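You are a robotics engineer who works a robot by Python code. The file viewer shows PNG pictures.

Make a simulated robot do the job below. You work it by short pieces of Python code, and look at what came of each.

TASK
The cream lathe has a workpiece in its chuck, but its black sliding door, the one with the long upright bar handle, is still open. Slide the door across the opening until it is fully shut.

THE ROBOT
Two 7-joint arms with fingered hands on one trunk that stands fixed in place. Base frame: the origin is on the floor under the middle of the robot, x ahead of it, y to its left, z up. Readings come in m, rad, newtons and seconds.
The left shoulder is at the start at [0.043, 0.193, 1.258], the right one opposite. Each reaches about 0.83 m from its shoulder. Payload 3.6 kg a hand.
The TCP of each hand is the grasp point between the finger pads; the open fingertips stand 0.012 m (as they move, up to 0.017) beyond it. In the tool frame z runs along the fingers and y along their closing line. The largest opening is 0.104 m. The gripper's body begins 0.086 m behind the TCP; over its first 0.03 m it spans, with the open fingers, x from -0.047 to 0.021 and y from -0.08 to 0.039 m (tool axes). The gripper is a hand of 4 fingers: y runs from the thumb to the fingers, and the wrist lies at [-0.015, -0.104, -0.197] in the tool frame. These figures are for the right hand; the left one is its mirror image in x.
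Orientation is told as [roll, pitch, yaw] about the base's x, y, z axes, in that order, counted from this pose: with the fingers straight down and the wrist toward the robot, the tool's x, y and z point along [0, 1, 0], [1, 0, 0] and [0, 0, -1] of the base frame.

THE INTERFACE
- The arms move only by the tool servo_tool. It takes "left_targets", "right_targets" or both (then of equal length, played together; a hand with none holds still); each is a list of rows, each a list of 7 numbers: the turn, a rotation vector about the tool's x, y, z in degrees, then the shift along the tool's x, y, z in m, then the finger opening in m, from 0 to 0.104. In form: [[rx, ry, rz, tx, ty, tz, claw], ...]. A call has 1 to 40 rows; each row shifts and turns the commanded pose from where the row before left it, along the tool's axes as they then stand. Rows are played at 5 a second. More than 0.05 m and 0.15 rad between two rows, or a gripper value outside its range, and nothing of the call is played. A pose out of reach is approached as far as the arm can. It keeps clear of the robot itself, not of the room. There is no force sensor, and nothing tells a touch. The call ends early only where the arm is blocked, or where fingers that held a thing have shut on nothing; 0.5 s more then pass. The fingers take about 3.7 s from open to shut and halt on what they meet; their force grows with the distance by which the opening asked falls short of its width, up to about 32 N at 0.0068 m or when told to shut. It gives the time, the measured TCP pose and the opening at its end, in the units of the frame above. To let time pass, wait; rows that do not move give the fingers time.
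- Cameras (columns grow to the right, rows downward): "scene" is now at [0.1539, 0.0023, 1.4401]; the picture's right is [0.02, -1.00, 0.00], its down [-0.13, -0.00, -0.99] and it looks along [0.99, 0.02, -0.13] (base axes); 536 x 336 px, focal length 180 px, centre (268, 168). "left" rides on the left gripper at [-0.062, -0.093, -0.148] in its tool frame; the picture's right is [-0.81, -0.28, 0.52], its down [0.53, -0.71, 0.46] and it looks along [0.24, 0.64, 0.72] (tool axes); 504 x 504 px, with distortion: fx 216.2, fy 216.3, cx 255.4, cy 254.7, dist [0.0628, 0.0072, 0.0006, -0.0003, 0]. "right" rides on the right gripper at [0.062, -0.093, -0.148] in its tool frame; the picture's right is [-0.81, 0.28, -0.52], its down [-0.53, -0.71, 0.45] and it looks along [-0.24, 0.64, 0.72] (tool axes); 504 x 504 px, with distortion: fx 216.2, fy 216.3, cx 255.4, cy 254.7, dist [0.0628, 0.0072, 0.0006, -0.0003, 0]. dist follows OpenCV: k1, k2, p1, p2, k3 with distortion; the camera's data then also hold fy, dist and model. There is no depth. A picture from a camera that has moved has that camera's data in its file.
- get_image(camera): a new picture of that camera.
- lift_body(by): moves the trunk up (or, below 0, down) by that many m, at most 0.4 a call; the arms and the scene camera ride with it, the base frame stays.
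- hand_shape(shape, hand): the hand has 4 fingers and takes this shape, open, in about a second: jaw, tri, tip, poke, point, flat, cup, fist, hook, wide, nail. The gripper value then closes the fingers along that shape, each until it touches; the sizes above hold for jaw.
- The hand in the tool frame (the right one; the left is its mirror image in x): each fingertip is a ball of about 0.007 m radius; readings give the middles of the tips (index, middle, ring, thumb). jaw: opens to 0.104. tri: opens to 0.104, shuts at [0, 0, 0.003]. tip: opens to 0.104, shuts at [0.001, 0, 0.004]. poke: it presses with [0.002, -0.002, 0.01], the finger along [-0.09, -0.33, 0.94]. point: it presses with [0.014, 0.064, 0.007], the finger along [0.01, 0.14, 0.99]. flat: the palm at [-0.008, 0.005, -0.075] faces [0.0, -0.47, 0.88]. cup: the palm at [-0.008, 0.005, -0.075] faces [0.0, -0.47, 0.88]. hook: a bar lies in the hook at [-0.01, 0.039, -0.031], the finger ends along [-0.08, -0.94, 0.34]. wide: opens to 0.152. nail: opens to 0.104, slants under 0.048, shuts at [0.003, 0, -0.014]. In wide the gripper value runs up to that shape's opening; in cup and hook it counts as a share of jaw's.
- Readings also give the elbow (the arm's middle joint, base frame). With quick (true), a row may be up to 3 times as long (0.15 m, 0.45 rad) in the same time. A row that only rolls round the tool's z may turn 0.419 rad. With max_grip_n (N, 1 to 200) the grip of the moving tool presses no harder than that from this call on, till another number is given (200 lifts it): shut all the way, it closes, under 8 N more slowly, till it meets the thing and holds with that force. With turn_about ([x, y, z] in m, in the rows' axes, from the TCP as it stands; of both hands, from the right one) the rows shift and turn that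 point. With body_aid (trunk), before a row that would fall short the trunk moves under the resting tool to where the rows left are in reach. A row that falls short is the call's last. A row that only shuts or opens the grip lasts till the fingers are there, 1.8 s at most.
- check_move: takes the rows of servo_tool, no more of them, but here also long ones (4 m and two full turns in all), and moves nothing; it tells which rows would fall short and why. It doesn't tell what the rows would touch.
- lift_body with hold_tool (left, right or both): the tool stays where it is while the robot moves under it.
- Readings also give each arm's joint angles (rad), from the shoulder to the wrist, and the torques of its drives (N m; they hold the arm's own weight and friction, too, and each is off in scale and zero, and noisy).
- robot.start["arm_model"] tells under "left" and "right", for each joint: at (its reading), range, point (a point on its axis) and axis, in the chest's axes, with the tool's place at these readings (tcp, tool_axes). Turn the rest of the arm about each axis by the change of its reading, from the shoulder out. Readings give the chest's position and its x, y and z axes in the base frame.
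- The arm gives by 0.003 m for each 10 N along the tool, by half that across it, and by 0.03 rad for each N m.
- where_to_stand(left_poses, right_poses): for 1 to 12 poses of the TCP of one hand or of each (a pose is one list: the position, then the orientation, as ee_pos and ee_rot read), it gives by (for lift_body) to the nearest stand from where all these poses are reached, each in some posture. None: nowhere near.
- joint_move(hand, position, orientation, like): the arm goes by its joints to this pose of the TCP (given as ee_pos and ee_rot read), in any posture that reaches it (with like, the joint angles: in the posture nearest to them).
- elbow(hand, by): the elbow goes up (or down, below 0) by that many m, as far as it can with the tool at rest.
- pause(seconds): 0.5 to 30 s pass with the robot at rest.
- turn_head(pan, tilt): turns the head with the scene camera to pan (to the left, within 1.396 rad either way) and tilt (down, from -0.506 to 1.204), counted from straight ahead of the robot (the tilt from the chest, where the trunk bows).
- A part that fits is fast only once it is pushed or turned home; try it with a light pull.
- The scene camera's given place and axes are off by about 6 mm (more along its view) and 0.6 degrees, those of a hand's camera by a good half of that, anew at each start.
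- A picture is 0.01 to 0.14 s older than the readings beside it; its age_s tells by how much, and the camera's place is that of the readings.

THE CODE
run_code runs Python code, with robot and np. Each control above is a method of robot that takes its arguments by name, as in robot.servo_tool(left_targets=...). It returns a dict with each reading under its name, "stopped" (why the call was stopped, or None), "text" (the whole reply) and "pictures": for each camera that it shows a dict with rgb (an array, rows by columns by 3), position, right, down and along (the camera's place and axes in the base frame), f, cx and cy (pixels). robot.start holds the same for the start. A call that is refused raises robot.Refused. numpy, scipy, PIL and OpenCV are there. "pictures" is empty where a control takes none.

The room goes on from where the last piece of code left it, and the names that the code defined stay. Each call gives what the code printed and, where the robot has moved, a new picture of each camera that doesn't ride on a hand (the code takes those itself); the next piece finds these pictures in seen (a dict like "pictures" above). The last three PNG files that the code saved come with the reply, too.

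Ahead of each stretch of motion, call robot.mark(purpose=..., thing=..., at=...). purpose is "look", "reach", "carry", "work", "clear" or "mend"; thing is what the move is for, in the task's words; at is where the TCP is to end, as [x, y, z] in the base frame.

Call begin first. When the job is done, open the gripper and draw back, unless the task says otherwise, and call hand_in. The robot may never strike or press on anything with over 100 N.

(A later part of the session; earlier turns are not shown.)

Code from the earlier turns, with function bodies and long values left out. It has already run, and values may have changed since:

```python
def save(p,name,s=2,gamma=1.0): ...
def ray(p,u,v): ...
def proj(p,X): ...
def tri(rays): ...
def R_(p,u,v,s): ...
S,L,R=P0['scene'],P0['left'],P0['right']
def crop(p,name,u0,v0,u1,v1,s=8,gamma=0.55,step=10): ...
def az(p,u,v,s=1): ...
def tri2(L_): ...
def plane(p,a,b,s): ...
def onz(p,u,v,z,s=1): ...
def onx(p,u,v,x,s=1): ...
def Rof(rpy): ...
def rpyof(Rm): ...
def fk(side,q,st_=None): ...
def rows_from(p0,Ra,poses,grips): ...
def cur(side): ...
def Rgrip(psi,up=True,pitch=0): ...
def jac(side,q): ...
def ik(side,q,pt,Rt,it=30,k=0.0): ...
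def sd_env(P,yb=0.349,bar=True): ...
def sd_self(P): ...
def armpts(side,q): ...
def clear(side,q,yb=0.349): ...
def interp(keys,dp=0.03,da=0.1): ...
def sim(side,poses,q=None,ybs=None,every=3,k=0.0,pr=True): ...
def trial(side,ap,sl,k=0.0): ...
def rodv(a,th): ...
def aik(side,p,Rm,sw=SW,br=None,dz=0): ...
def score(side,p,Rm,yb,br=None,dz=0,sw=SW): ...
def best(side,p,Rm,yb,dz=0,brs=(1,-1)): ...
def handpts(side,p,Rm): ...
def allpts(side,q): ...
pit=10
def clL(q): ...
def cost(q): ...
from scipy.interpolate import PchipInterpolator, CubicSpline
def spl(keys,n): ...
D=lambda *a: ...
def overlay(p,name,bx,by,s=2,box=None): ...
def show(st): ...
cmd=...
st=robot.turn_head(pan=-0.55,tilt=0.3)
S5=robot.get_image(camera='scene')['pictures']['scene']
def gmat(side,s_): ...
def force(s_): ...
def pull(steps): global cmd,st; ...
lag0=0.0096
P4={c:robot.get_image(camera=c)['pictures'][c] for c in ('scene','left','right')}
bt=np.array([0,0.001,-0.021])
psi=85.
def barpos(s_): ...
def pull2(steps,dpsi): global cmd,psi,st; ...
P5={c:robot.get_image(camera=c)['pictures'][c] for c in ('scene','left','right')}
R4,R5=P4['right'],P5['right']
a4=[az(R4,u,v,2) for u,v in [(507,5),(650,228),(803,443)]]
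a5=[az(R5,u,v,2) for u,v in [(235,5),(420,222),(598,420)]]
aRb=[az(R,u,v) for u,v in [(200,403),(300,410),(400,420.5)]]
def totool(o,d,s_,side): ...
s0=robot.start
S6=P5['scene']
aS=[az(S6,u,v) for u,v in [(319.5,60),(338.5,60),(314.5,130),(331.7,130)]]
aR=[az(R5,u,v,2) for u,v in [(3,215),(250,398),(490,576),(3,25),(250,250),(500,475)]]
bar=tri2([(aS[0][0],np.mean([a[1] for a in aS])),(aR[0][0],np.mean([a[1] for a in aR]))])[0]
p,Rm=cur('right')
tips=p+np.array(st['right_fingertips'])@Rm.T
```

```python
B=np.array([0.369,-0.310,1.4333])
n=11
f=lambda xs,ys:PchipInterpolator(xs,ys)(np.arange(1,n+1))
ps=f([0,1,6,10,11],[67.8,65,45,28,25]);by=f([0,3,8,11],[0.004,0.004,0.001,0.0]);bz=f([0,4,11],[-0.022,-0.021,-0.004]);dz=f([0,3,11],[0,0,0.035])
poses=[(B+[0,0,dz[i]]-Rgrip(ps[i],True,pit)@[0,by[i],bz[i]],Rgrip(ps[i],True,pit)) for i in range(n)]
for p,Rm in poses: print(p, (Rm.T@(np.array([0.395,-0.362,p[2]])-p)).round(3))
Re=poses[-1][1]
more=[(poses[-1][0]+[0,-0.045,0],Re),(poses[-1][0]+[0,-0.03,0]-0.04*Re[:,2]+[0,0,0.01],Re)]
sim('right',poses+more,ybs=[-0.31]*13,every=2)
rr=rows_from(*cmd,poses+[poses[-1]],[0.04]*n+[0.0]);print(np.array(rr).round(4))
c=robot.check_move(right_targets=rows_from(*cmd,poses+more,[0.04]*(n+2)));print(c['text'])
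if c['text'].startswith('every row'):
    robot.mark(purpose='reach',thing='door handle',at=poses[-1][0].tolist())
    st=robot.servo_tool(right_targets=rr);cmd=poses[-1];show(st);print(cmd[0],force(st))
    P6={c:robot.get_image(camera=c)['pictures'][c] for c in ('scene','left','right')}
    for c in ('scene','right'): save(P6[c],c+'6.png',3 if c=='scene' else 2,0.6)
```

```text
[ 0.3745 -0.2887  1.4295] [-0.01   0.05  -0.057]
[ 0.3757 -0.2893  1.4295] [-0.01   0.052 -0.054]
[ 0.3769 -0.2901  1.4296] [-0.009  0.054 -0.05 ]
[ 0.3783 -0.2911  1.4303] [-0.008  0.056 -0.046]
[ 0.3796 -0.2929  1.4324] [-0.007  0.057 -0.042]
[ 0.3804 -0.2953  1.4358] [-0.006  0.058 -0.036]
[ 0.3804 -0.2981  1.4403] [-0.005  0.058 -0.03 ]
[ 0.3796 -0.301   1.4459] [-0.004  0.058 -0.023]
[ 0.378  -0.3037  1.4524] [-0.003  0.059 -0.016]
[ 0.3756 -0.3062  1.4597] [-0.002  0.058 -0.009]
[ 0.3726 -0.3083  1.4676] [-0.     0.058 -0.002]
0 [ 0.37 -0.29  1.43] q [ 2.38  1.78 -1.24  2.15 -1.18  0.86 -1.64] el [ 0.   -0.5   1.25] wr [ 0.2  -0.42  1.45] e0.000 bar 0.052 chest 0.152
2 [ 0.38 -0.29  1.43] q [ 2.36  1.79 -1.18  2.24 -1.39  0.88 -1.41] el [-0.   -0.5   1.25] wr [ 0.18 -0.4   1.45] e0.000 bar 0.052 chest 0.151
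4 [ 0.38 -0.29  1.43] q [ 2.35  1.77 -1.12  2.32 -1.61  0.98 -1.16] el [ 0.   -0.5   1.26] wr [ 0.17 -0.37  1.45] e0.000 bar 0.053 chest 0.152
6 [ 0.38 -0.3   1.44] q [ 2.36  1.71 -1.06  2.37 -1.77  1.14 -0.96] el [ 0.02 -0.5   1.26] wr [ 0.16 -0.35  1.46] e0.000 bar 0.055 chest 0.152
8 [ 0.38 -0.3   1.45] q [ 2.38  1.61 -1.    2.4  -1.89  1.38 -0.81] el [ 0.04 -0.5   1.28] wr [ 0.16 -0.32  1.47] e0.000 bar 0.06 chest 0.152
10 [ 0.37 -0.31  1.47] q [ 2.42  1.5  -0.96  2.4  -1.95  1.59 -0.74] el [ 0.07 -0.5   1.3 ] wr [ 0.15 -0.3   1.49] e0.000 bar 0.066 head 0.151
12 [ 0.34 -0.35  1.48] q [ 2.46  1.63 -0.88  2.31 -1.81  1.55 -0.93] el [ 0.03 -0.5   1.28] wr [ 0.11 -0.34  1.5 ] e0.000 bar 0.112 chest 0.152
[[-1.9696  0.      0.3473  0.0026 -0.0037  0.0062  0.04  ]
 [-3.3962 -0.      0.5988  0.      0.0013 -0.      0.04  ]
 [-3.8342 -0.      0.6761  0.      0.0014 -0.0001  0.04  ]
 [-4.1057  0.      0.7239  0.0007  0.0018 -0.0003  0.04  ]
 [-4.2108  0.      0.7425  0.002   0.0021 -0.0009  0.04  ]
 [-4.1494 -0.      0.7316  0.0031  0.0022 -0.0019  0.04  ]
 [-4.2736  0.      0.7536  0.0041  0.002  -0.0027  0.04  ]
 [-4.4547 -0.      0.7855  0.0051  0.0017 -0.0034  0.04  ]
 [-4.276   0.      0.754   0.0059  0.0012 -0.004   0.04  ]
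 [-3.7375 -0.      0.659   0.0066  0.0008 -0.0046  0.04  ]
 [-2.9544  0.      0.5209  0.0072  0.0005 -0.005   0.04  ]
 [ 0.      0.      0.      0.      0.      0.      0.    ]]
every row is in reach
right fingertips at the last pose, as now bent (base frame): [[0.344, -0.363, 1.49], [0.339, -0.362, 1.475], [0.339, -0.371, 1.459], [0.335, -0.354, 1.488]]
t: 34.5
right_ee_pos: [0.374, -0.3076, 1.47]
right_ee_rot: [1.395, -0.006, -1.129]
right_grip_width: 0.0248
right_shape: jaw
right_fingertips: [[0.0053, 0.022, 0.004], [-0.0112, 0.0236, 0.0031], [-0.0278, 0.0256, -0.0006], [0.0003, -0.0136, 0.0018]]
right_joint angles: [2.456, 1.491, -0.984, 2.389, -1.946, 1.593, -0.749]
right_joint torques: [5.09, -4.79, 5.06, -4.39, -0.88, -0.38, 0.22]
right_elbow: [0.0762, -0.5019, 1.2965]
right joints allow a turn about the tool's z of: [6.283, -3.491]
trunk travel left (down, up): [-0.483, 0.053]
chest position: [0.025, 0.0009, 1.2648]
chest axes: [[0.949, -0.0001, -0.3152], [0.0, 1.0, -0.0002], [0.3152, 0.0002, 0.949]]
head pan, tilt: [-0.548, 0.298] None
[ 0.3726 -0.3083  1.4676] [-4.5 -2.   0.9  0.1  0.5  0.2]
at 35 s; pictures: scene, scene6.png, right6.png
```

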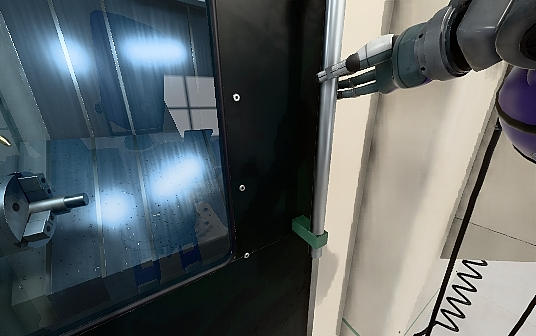

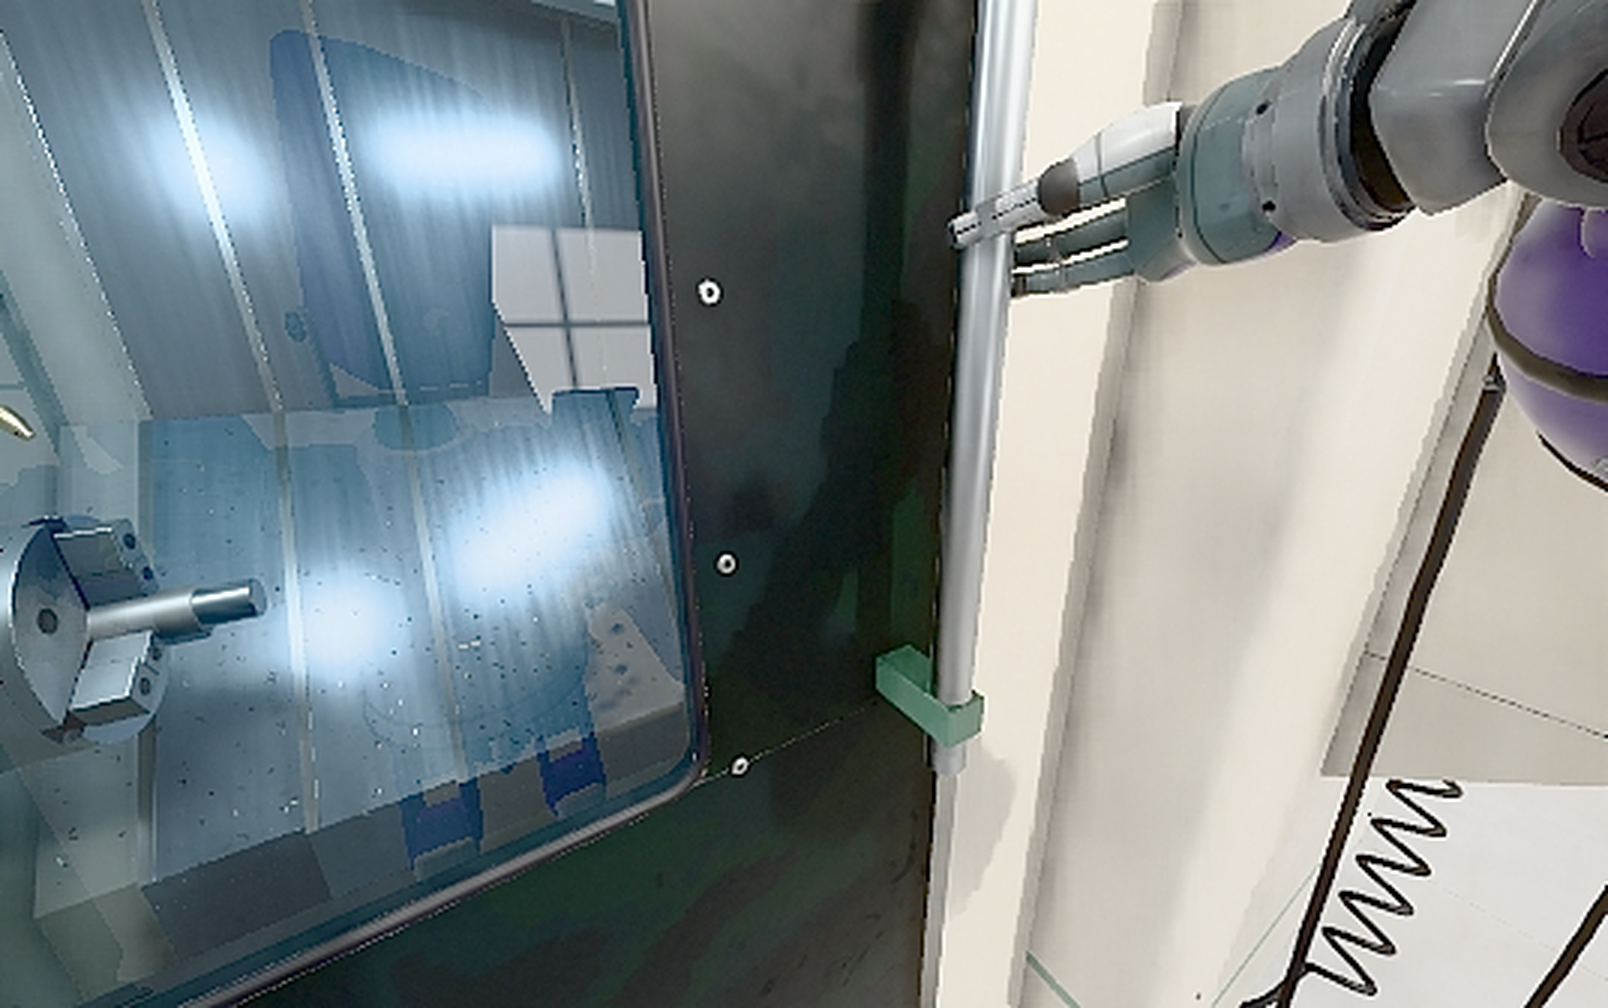

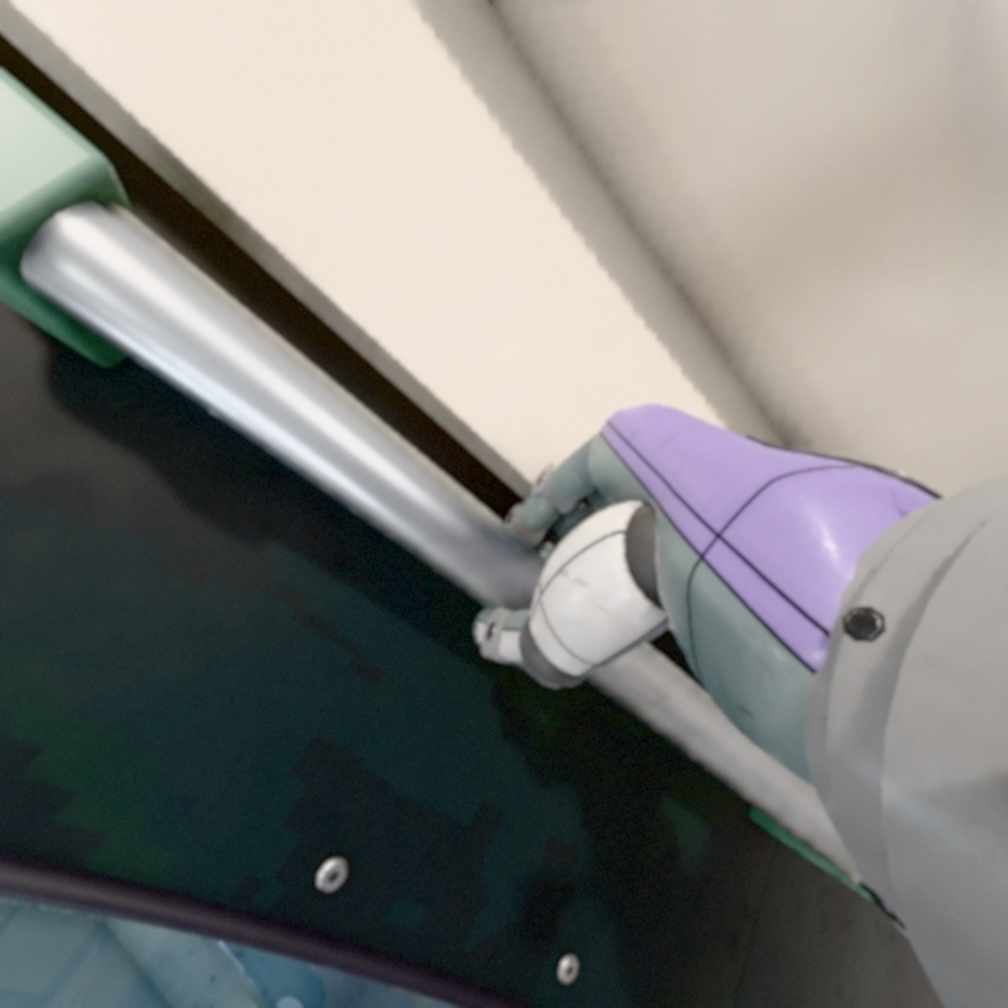

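```python
def screw(p,guess=(236,97)):
    g=p['rgb'].mean(2);u,v=guess;w=g[v-10:v+11,u-6:u+32];m=w>110;ys,xs=np.nonzero(m)
    return onx(p,xs.mean()+u-6,ys.mean()+v-10,0.43)[1]
print(screw(P5['scene']),screw(P6['scene']))
robot.mark(purpose='work',thing='sliding door',at=[0.371,-0.34,1.468])
ys=screw(P6['scene'])
for k,d in enumerate([0.012,0.008,0.008,0.008,0.007]):
    dx=-0.001 if k<2 else 0
    poses=[(cmd[0]+np.array([dx,-d,0])*t,cmd[1]) for t in (0.5,1)]
    st=robot.servo_tool(right_targets=rows_from(*cmd,poses,[0.0]*2));cmd=poses[-1]
    Sx=robot.get_image(camera='scene')['pictures']['scene'];y2=screw(Sx);F=force(st)
    print(cmd[0],st['right_ee_pos'],'door moved %.4f'%(ys-y2),F,st['right_grip_width'],st['right_fingertips'][3],st['stopped'])
    mv=ys-y2;ys=y2
    if F[1]<-22 or st['stopped'] or (k>0 and mv<0.003): break
show(st)
P7={c:robot.get_image(camera=c)['pictures'][c] for c in ('scene','left','right')}
for c in ('scene','right'): save(P7[c],c+'7.png',3 if c=='scene' else 2,0.6)
```

```text
-0.16634233600262766 -0.1679444940385525
[ 0.3716 -0.3203  1.4676] [0.3746, -0.3095, 1.4667] door moved 0.0003 [ -3.4 -16.1   0.6   0.1   0.7   0.4] 0.0224 [0.0016, -0.015, 0.0034] None
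[ 0.3706 -0.3283  1.4676] [0.3736, -0.3196, 1.4694] door moved 0.0092 [ -6.2 -13.6   0.3   0.1   0.7   0.3] 0.0224 [0.0016, -0.015, 0.0034] None
[ 0.3706 -0.3363  1.4676] [0.3747, -0.3229, 1.4686] door moved 0.0035 [ -6.3 -18.9   0.2   0.    0.6   0.4] 0.0223 [0.0016, -0.015, 0.0034] None
[ 0.3706 -0.3443  1.4676] [0.3748, -0.3258, 1.4693] door moved -0.0004 [ -5.6 -23.5  -0.   -0.1   0.9  -0.6] 0.021 [0.0008, -0.0175, 0.0025] None
t: 37.8
right_ee_pos: [0.3748, -0.3258, 1.4693]
right_ee_rot: [1.392, -0.012, -1.112]
right_grip_width: 0.021
right_shape: jaw
right_fingertips: [[0.0046, 0.018, 0.0028], [-0.0113, 0.0204, 0.0038], [-0.0278, 0.0202, -0.0014], [0.0008, -0.0175, 0.0025]]
right_joint angles: [2.426, 1.581, -0.981, 2.351, -1.922, 1.487, -0.843]
right_joint torques: [4.29, 4.12, 4.71, -10.64, -4.21, 4.18, 0.32]
right_elbow: [0.053, -0.5056, 1.2838]
right joints allow a turn about the tool's z of: [6.283, -3.491]
trunk travel left (down, up): [-0.483, 0.053]
chest position: [0.024, 0.0046, 1.2651]
chest axes: [[0.949, -0.0012, -0.3154], [0.0, 1.0, -0.0041], [0.3154, 0.0039, 0.949]]
head pan, tilt: [-0.548, 0.298] None
at 38 s; pictures: scene, scene7.png, right7.png
```

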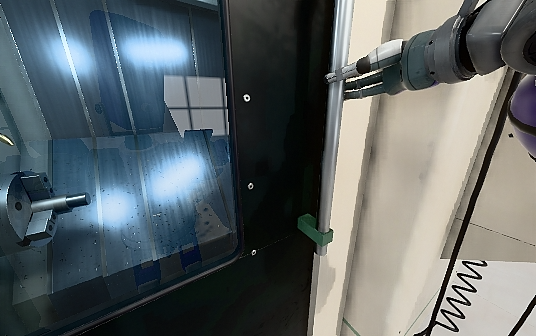

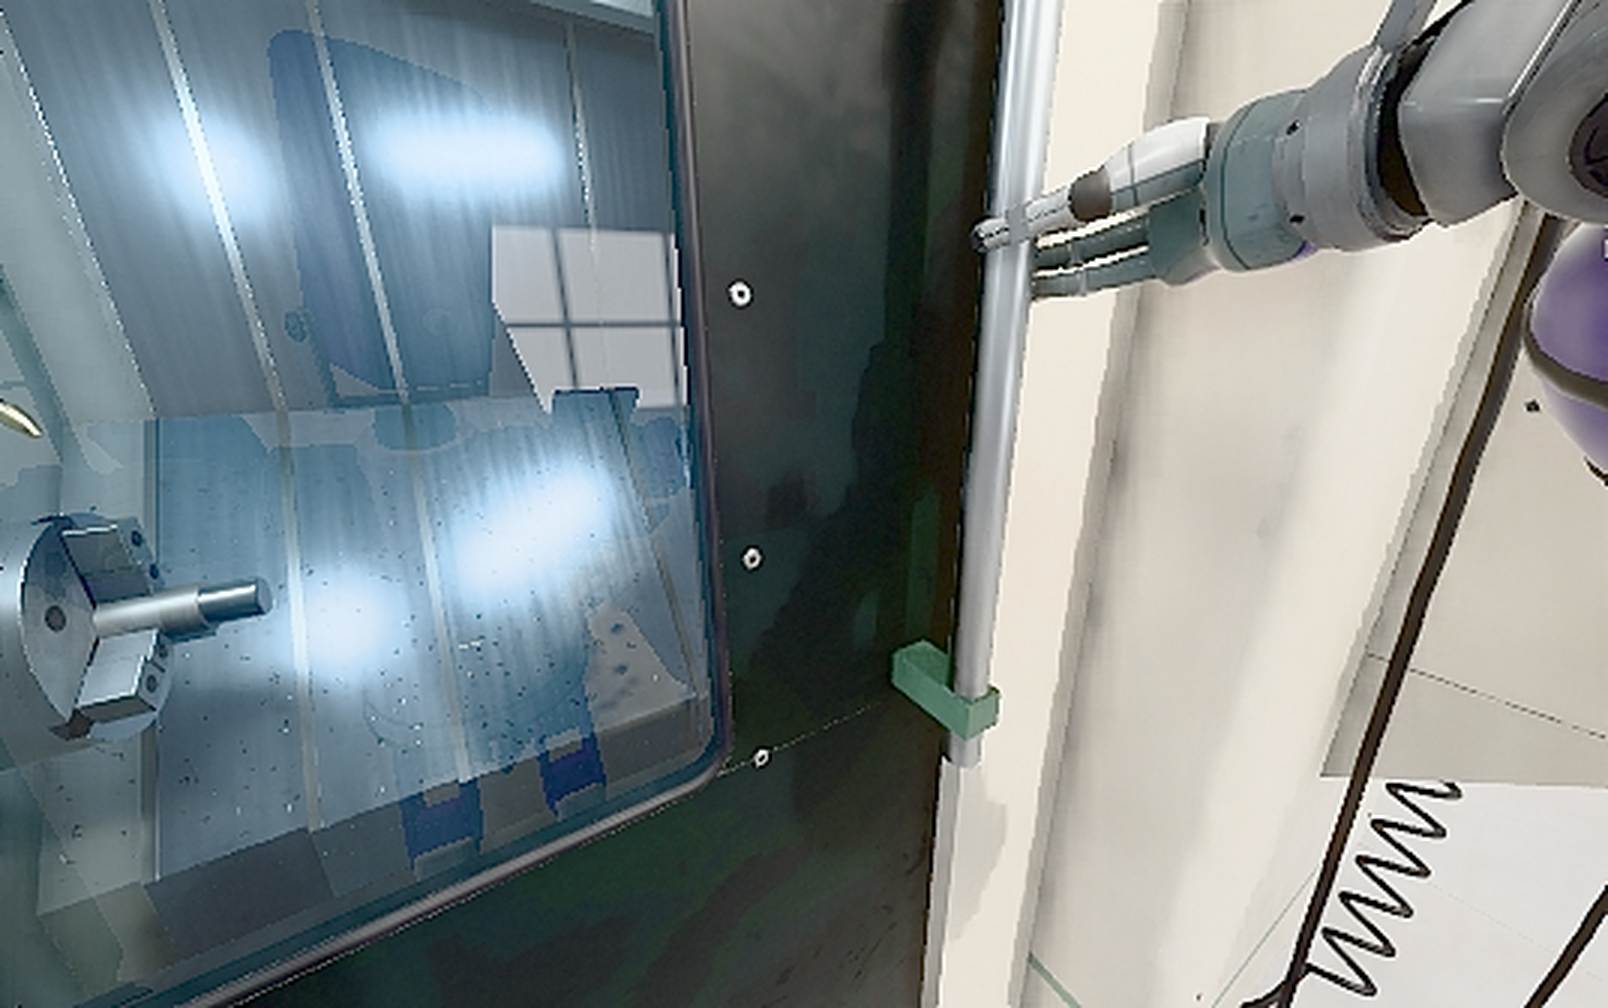

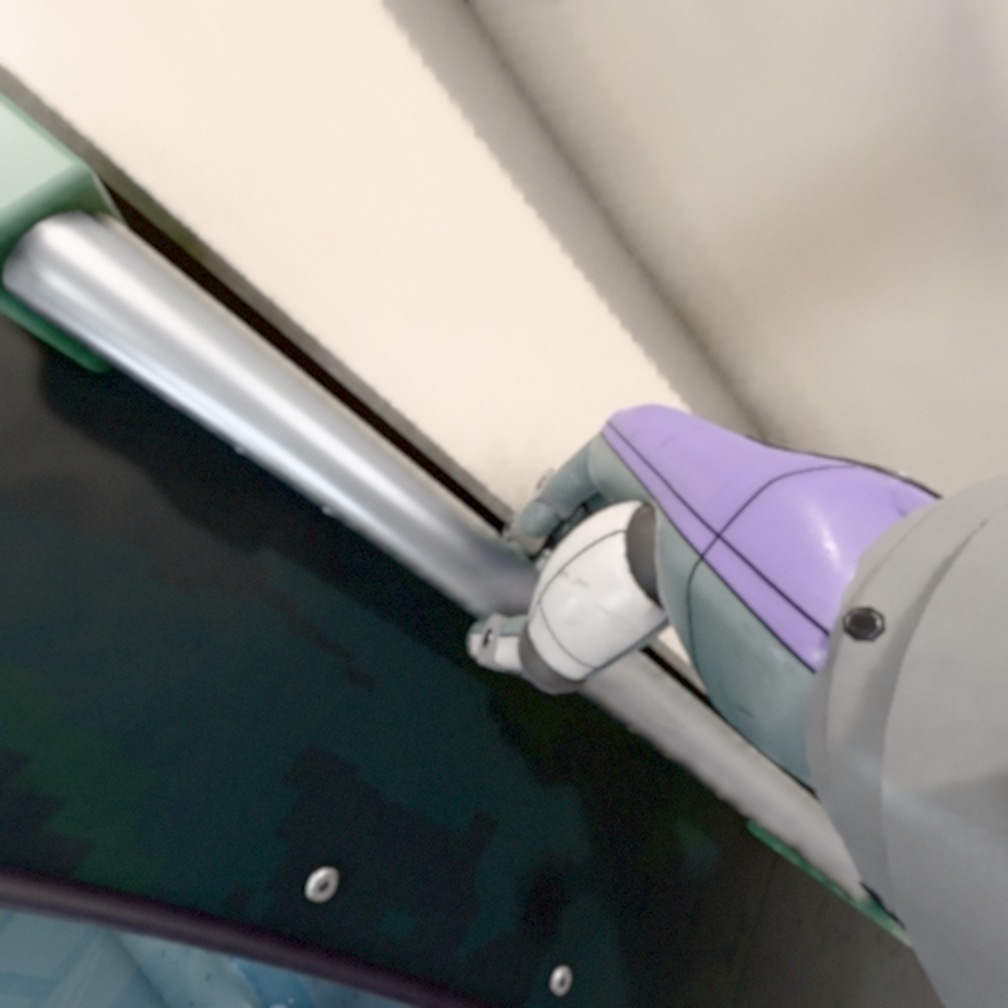

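```python
poses=[(cmd[0]+np.array([0,-0.014,0])*t,cmd[1]) for t in (0.4,0.75,1)]
robot.mark(purpose='work',thing='sliding door',at=[0.373,-0.33,1.468])
st=robot.servo_tool(right_targets=rows_from(*cmd,poses,[0.0]*3));cmd=poses[-1]
P8={c:robot.get_image(camera=c)['pictures'][c] for c in ('scene','left','right')}
print(cmd[0],screw(P7['scene']),screw(P8['scene']),force(st));show(st)
save(P8['right'],'r8.png',2,0.6);save(P8['left'],'l8.png',2,0.6)
```

```text
[ 0.3706 -0.3583  1.4676] -0.18051887554554863 -0.18089610113759372 [ -6.  -38.3   4.6  -0.1   1.    0.2]
t: 38.9
right_ee_pos: [0.3754, -0.3331, 1.4697]
right_ee_rot: [1.384, -0.016, -1.114]
right_grip_width: 0.0187
right_shape: jaw
right_fingertips: [[0.0046, 0.0124, 0.0013], [-0.0103, 0.0147, 0.0011], [-0.0269, 0.0142, -0.0015], [0.0024, -0.0259, 0.0046]]
right_joint angles: [2.416, 1.606, -0.979, 2.332, -1.913, 1.463, -0.88]
right_joint torques: [5.66, 9.2, 6.07, -15.89, -6.63, 5.21, 0.48]
right_elbow: [0.0445, -0.5053, 1.2774]
right joints allow a turn about the tool's z of: [6.283, -1.222]
trunk travel left (down, up): [-0.483, 0.053]
chest position: [0.0262, 0.0073, 1.2657]
chest axes: [[0.9489, -0.0018, -0.3157], [0.0, 1.0, -0.0058], [0.3157, 0.0055, 0.9488]]
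head pan, tilt: [-0.548, 0.298] None
at 39 s; pictures: scene, r8.png, l8.png
```

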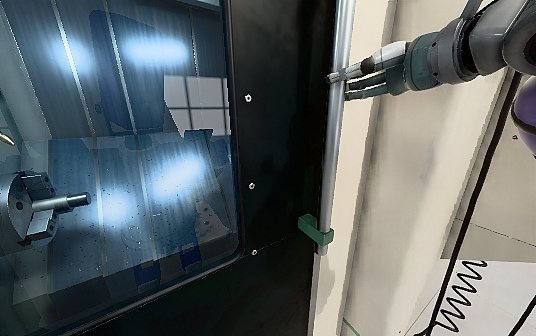

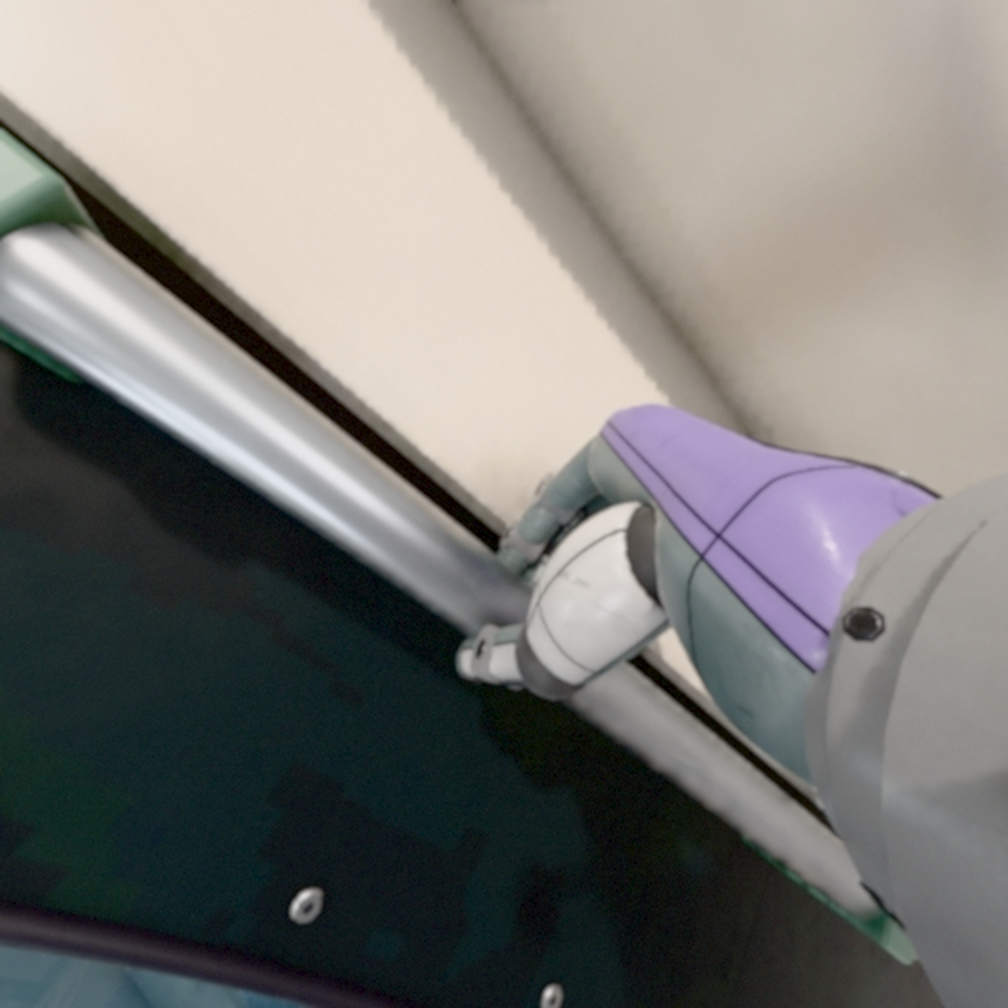

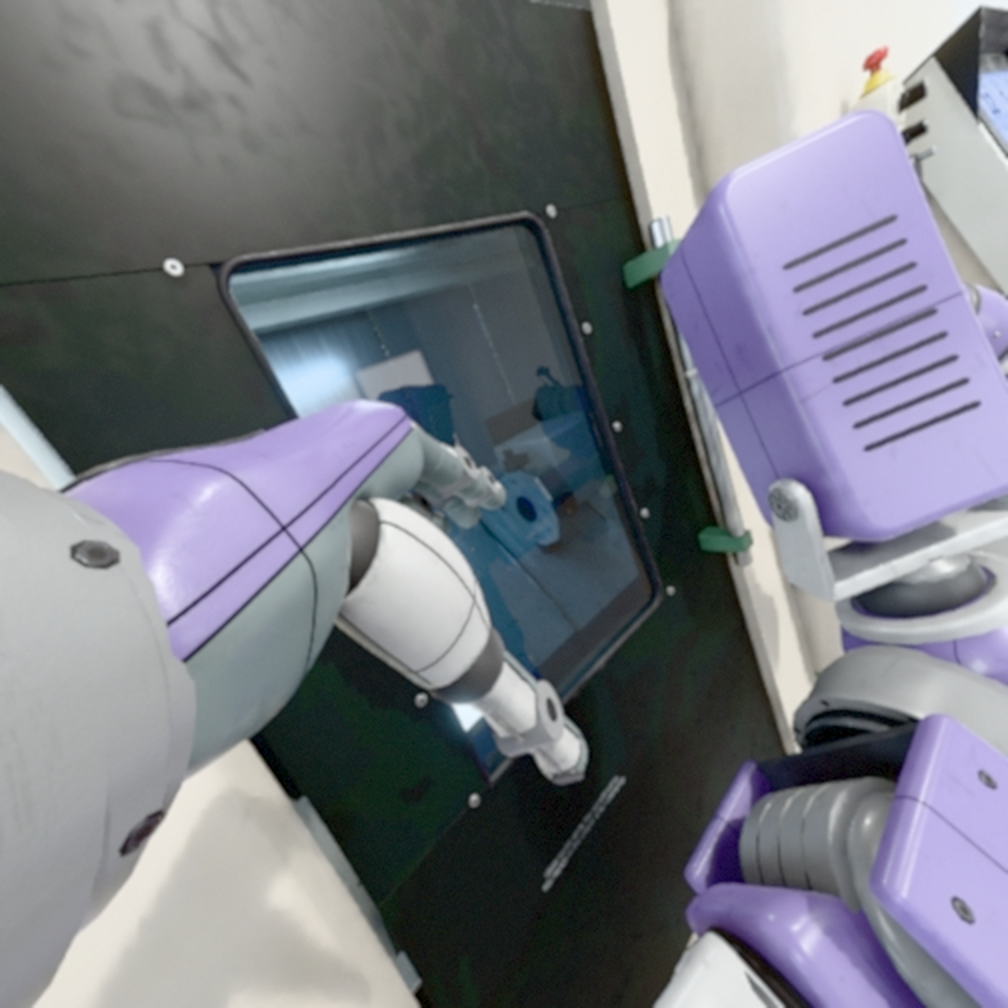

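```python
Re=cmd[1];p=cmd[0].copy();zt=Re[:,2]
steps=[[0,0.014,0],[0,0.012,0],np.array([0,0.002,0])-0.001*zt,-0.003*zt,-0.006*zt,-0.010*zt,-0.014*zt,[-0.016,-0.003,0.005],[-0.016,0,0.005],[-0.015,0.002,0.005],[-0.012,0.002,0.004],[-0.009,0.002,0.003],[-0.006,0.001,0.002],[-0.003,0,0.001]]
poses=[(p+d,Re) for d in np.cumsum(np.array(steps,float),0)]
gr=[0,0.045,0.045,0.045,0.045,0.05,0.06]+[0.104]*7
sim('right',poses,ybs=[-0.325]*len(poses),every=4)
rr=rows_from(*cmd,poses,gr)
c=robot.check_move(right_targets=rr);print(c['text'])
if c['text'].startswith('every row'):
    robot.mark(purpose='clear',thing='door handle',at=poses[-1][0].tolist())
    st=robot.servo_tool(right_targets=rr);cmd=poses[-1];show(st)
    P9={c:robot.get_image(camera=c)['pictures'][c] for c in ('scene','left','right')}
    print(screw(P7['scene']),screw(P8['scene']),screw(P9['scene']))
    for c in P9: save(P9[c],c+'9.png',3 if c=='scene' else 2,0.6)
```

```text
0 [ 0.37 -0.34  1.47] q [ 2.42  1.65 -0.98  2.34 -1.9   1.46 -0.88] el [ 0.04 -0.5   1.28] wr [ 0.15 -0.33  1.49] e0.000 bar 0.072 chest 0.145
4 [ 0.36 -0.33  1.47] q [ 2.44  1.63 -0.95  2.36 -1.88  1.5  -0.85] el [ 0.04 -0.5   1.28] wr [ 0.14 -0.32  1.49] e0.000 bar 0.078 chest 0.145
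8 [ 0.31 -0.35  1.48] q [ 2.53  1.68 -0.85  2.34 -1.72  1.61 -0.94] el [ 0.02 -0.5   1.27] wr [ 0.09 -0.34  1.5 ] e0.000 bar 0.133 chest 0.145
12 [ 0.27 -0.34  1.5 ] q [ 2.61  1.62 -0.73  2.32 -1.62  1.79 -0.94] el [ 0.03 -0.5   1.28] wr [ 0.04 -0.33  1.52] e0.000 Rh 0.17 chest 0.145
13 [ 0.26 -0.34  1.5 ] q [ 2.62  1.61 -0.73  2.32 -1.62  1.8  -0.95] el [ 0.04 -0.5   1.28] wr [ 0.04 -0.33  1.52] e0.000 Rh 0.172 chest 0.145
every row is in reach
right fingertips at the last pose, as now bent (base frame): [[0.271, -0.349, 1.505], [0.268, -0.353, 1.489], [0.264, -0.355, 1.474], [0.257, -0.315, 1.501]]
t: 42.0
right_ee_pos: [0.2632, -0.341, 1.5007]
right_ee_rot: [1.396, -0.001, -1.135]
right_grip_width: 0.096
right_shape: jaw
right_fingertips: [[0.0058, 0.0582, 0.0029], [-0.0106, 0.0587, 0.0035], [-0.0278, 0.0595, 0.0003], [0.0001, -0.0587, 0.0019]]
right_joint angles: [2.583, 1.562, -0.682, 2.318, -1.632, 1.834, -0.92]
right_joint torques: [2.12, -8.53, 2.02, -4.52, -0.61, -0.75, 0.04]
right_elbow: [0.0466, -0.5029, 1.2874]
right joints allow a turn about the tool's z of: [0.349, -1.571]
trunk travel left (down, up): [-0.483, 0.053]
chest position: [0.0243, -0.0002, 1.2655]
chest axes: [[0.9492, 0.0, -0.3148], [0.0, 1.0, 0.0], [0.3148, 0.0, 0.9492]]
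head pan, tilt: [-0.548, 0.298] None
-0.18051887554554863 -0.18089610113759372 -0.18062281673393768
at 42 s; pictures: scene, scene9.png, left9.png, right9.png
```

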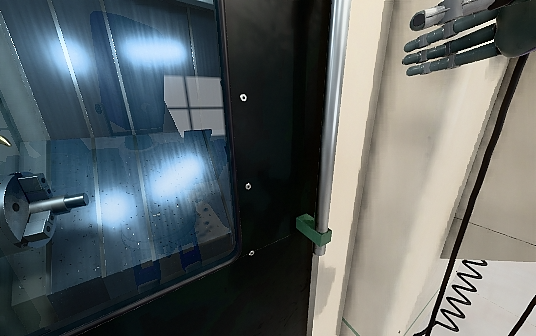

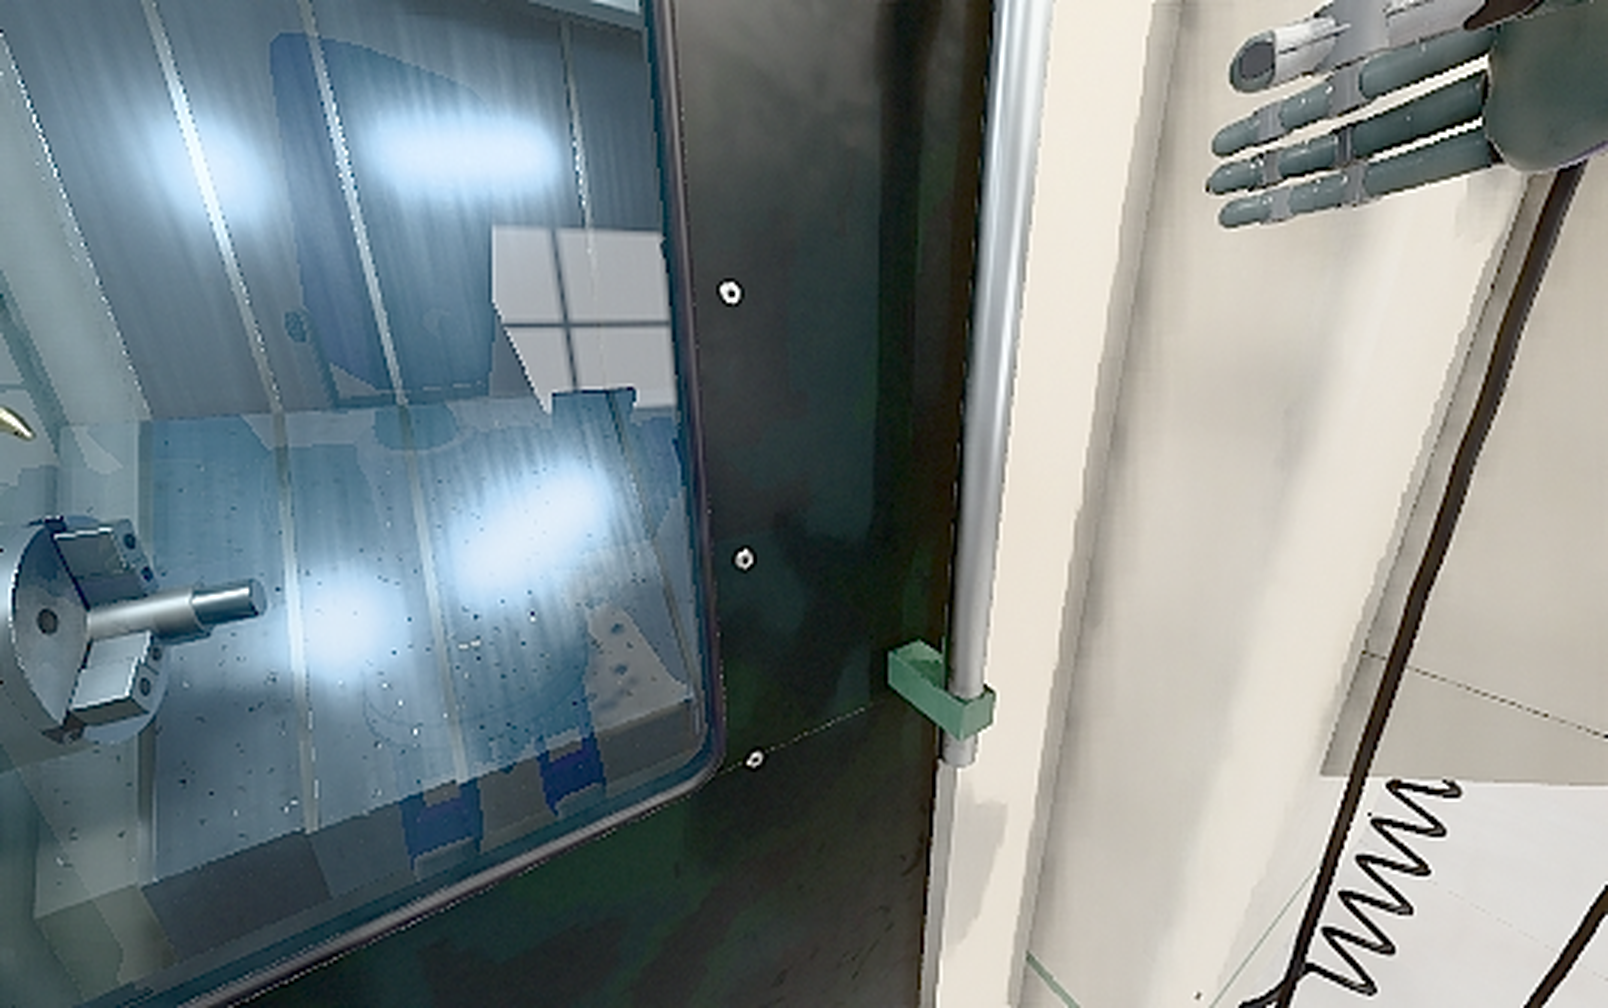

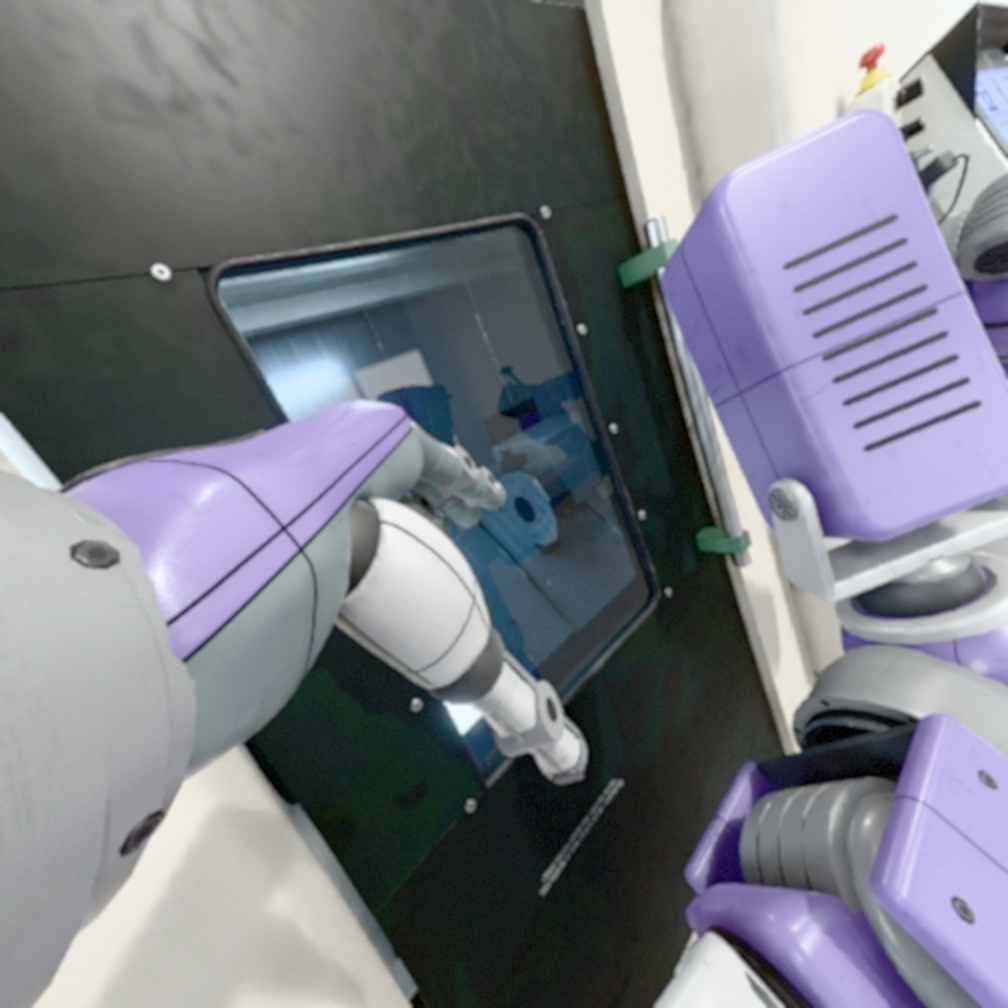

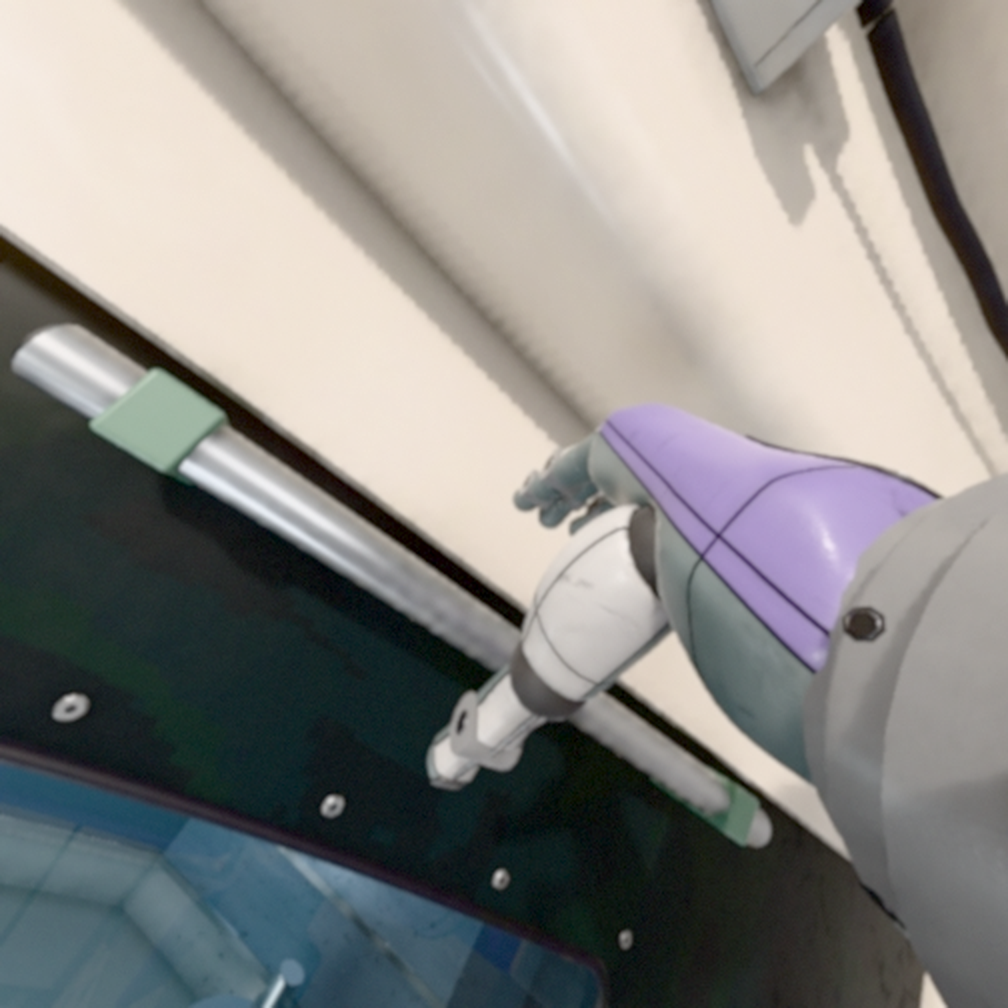

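```python
L9=P9['left']
print([onx(L9,u,v,0.43,2) for u,v in [(3,415),(3,446),(298,803),(292,812),(400,958),(393,966)]])
crop(L9,'c1.png',100,360,240,504,7,0.6)
```

```text
[array([0.43  , 0.417 , 1.6796]), array([0.43  , 0.4273, 1.6608]), array([0.43  , 0.4174, 1.2844]), array([0.43  , 0.4246, 1.2812]), array([0.43  , 0.4164, 1.0555]), array([0.43  , 0.4245, 1.0564])]
at 42 s; pictures: c1.png
```

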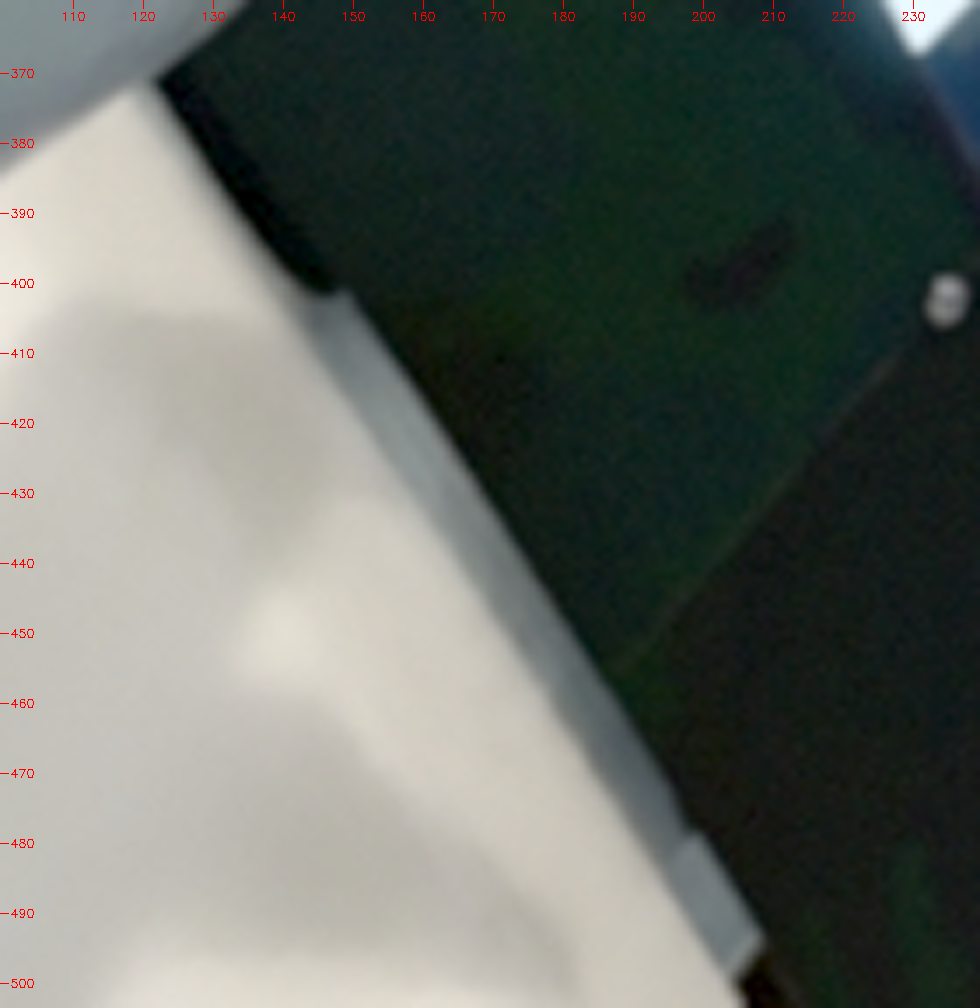

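Request:
hand_in()

```text
Handed in.
```

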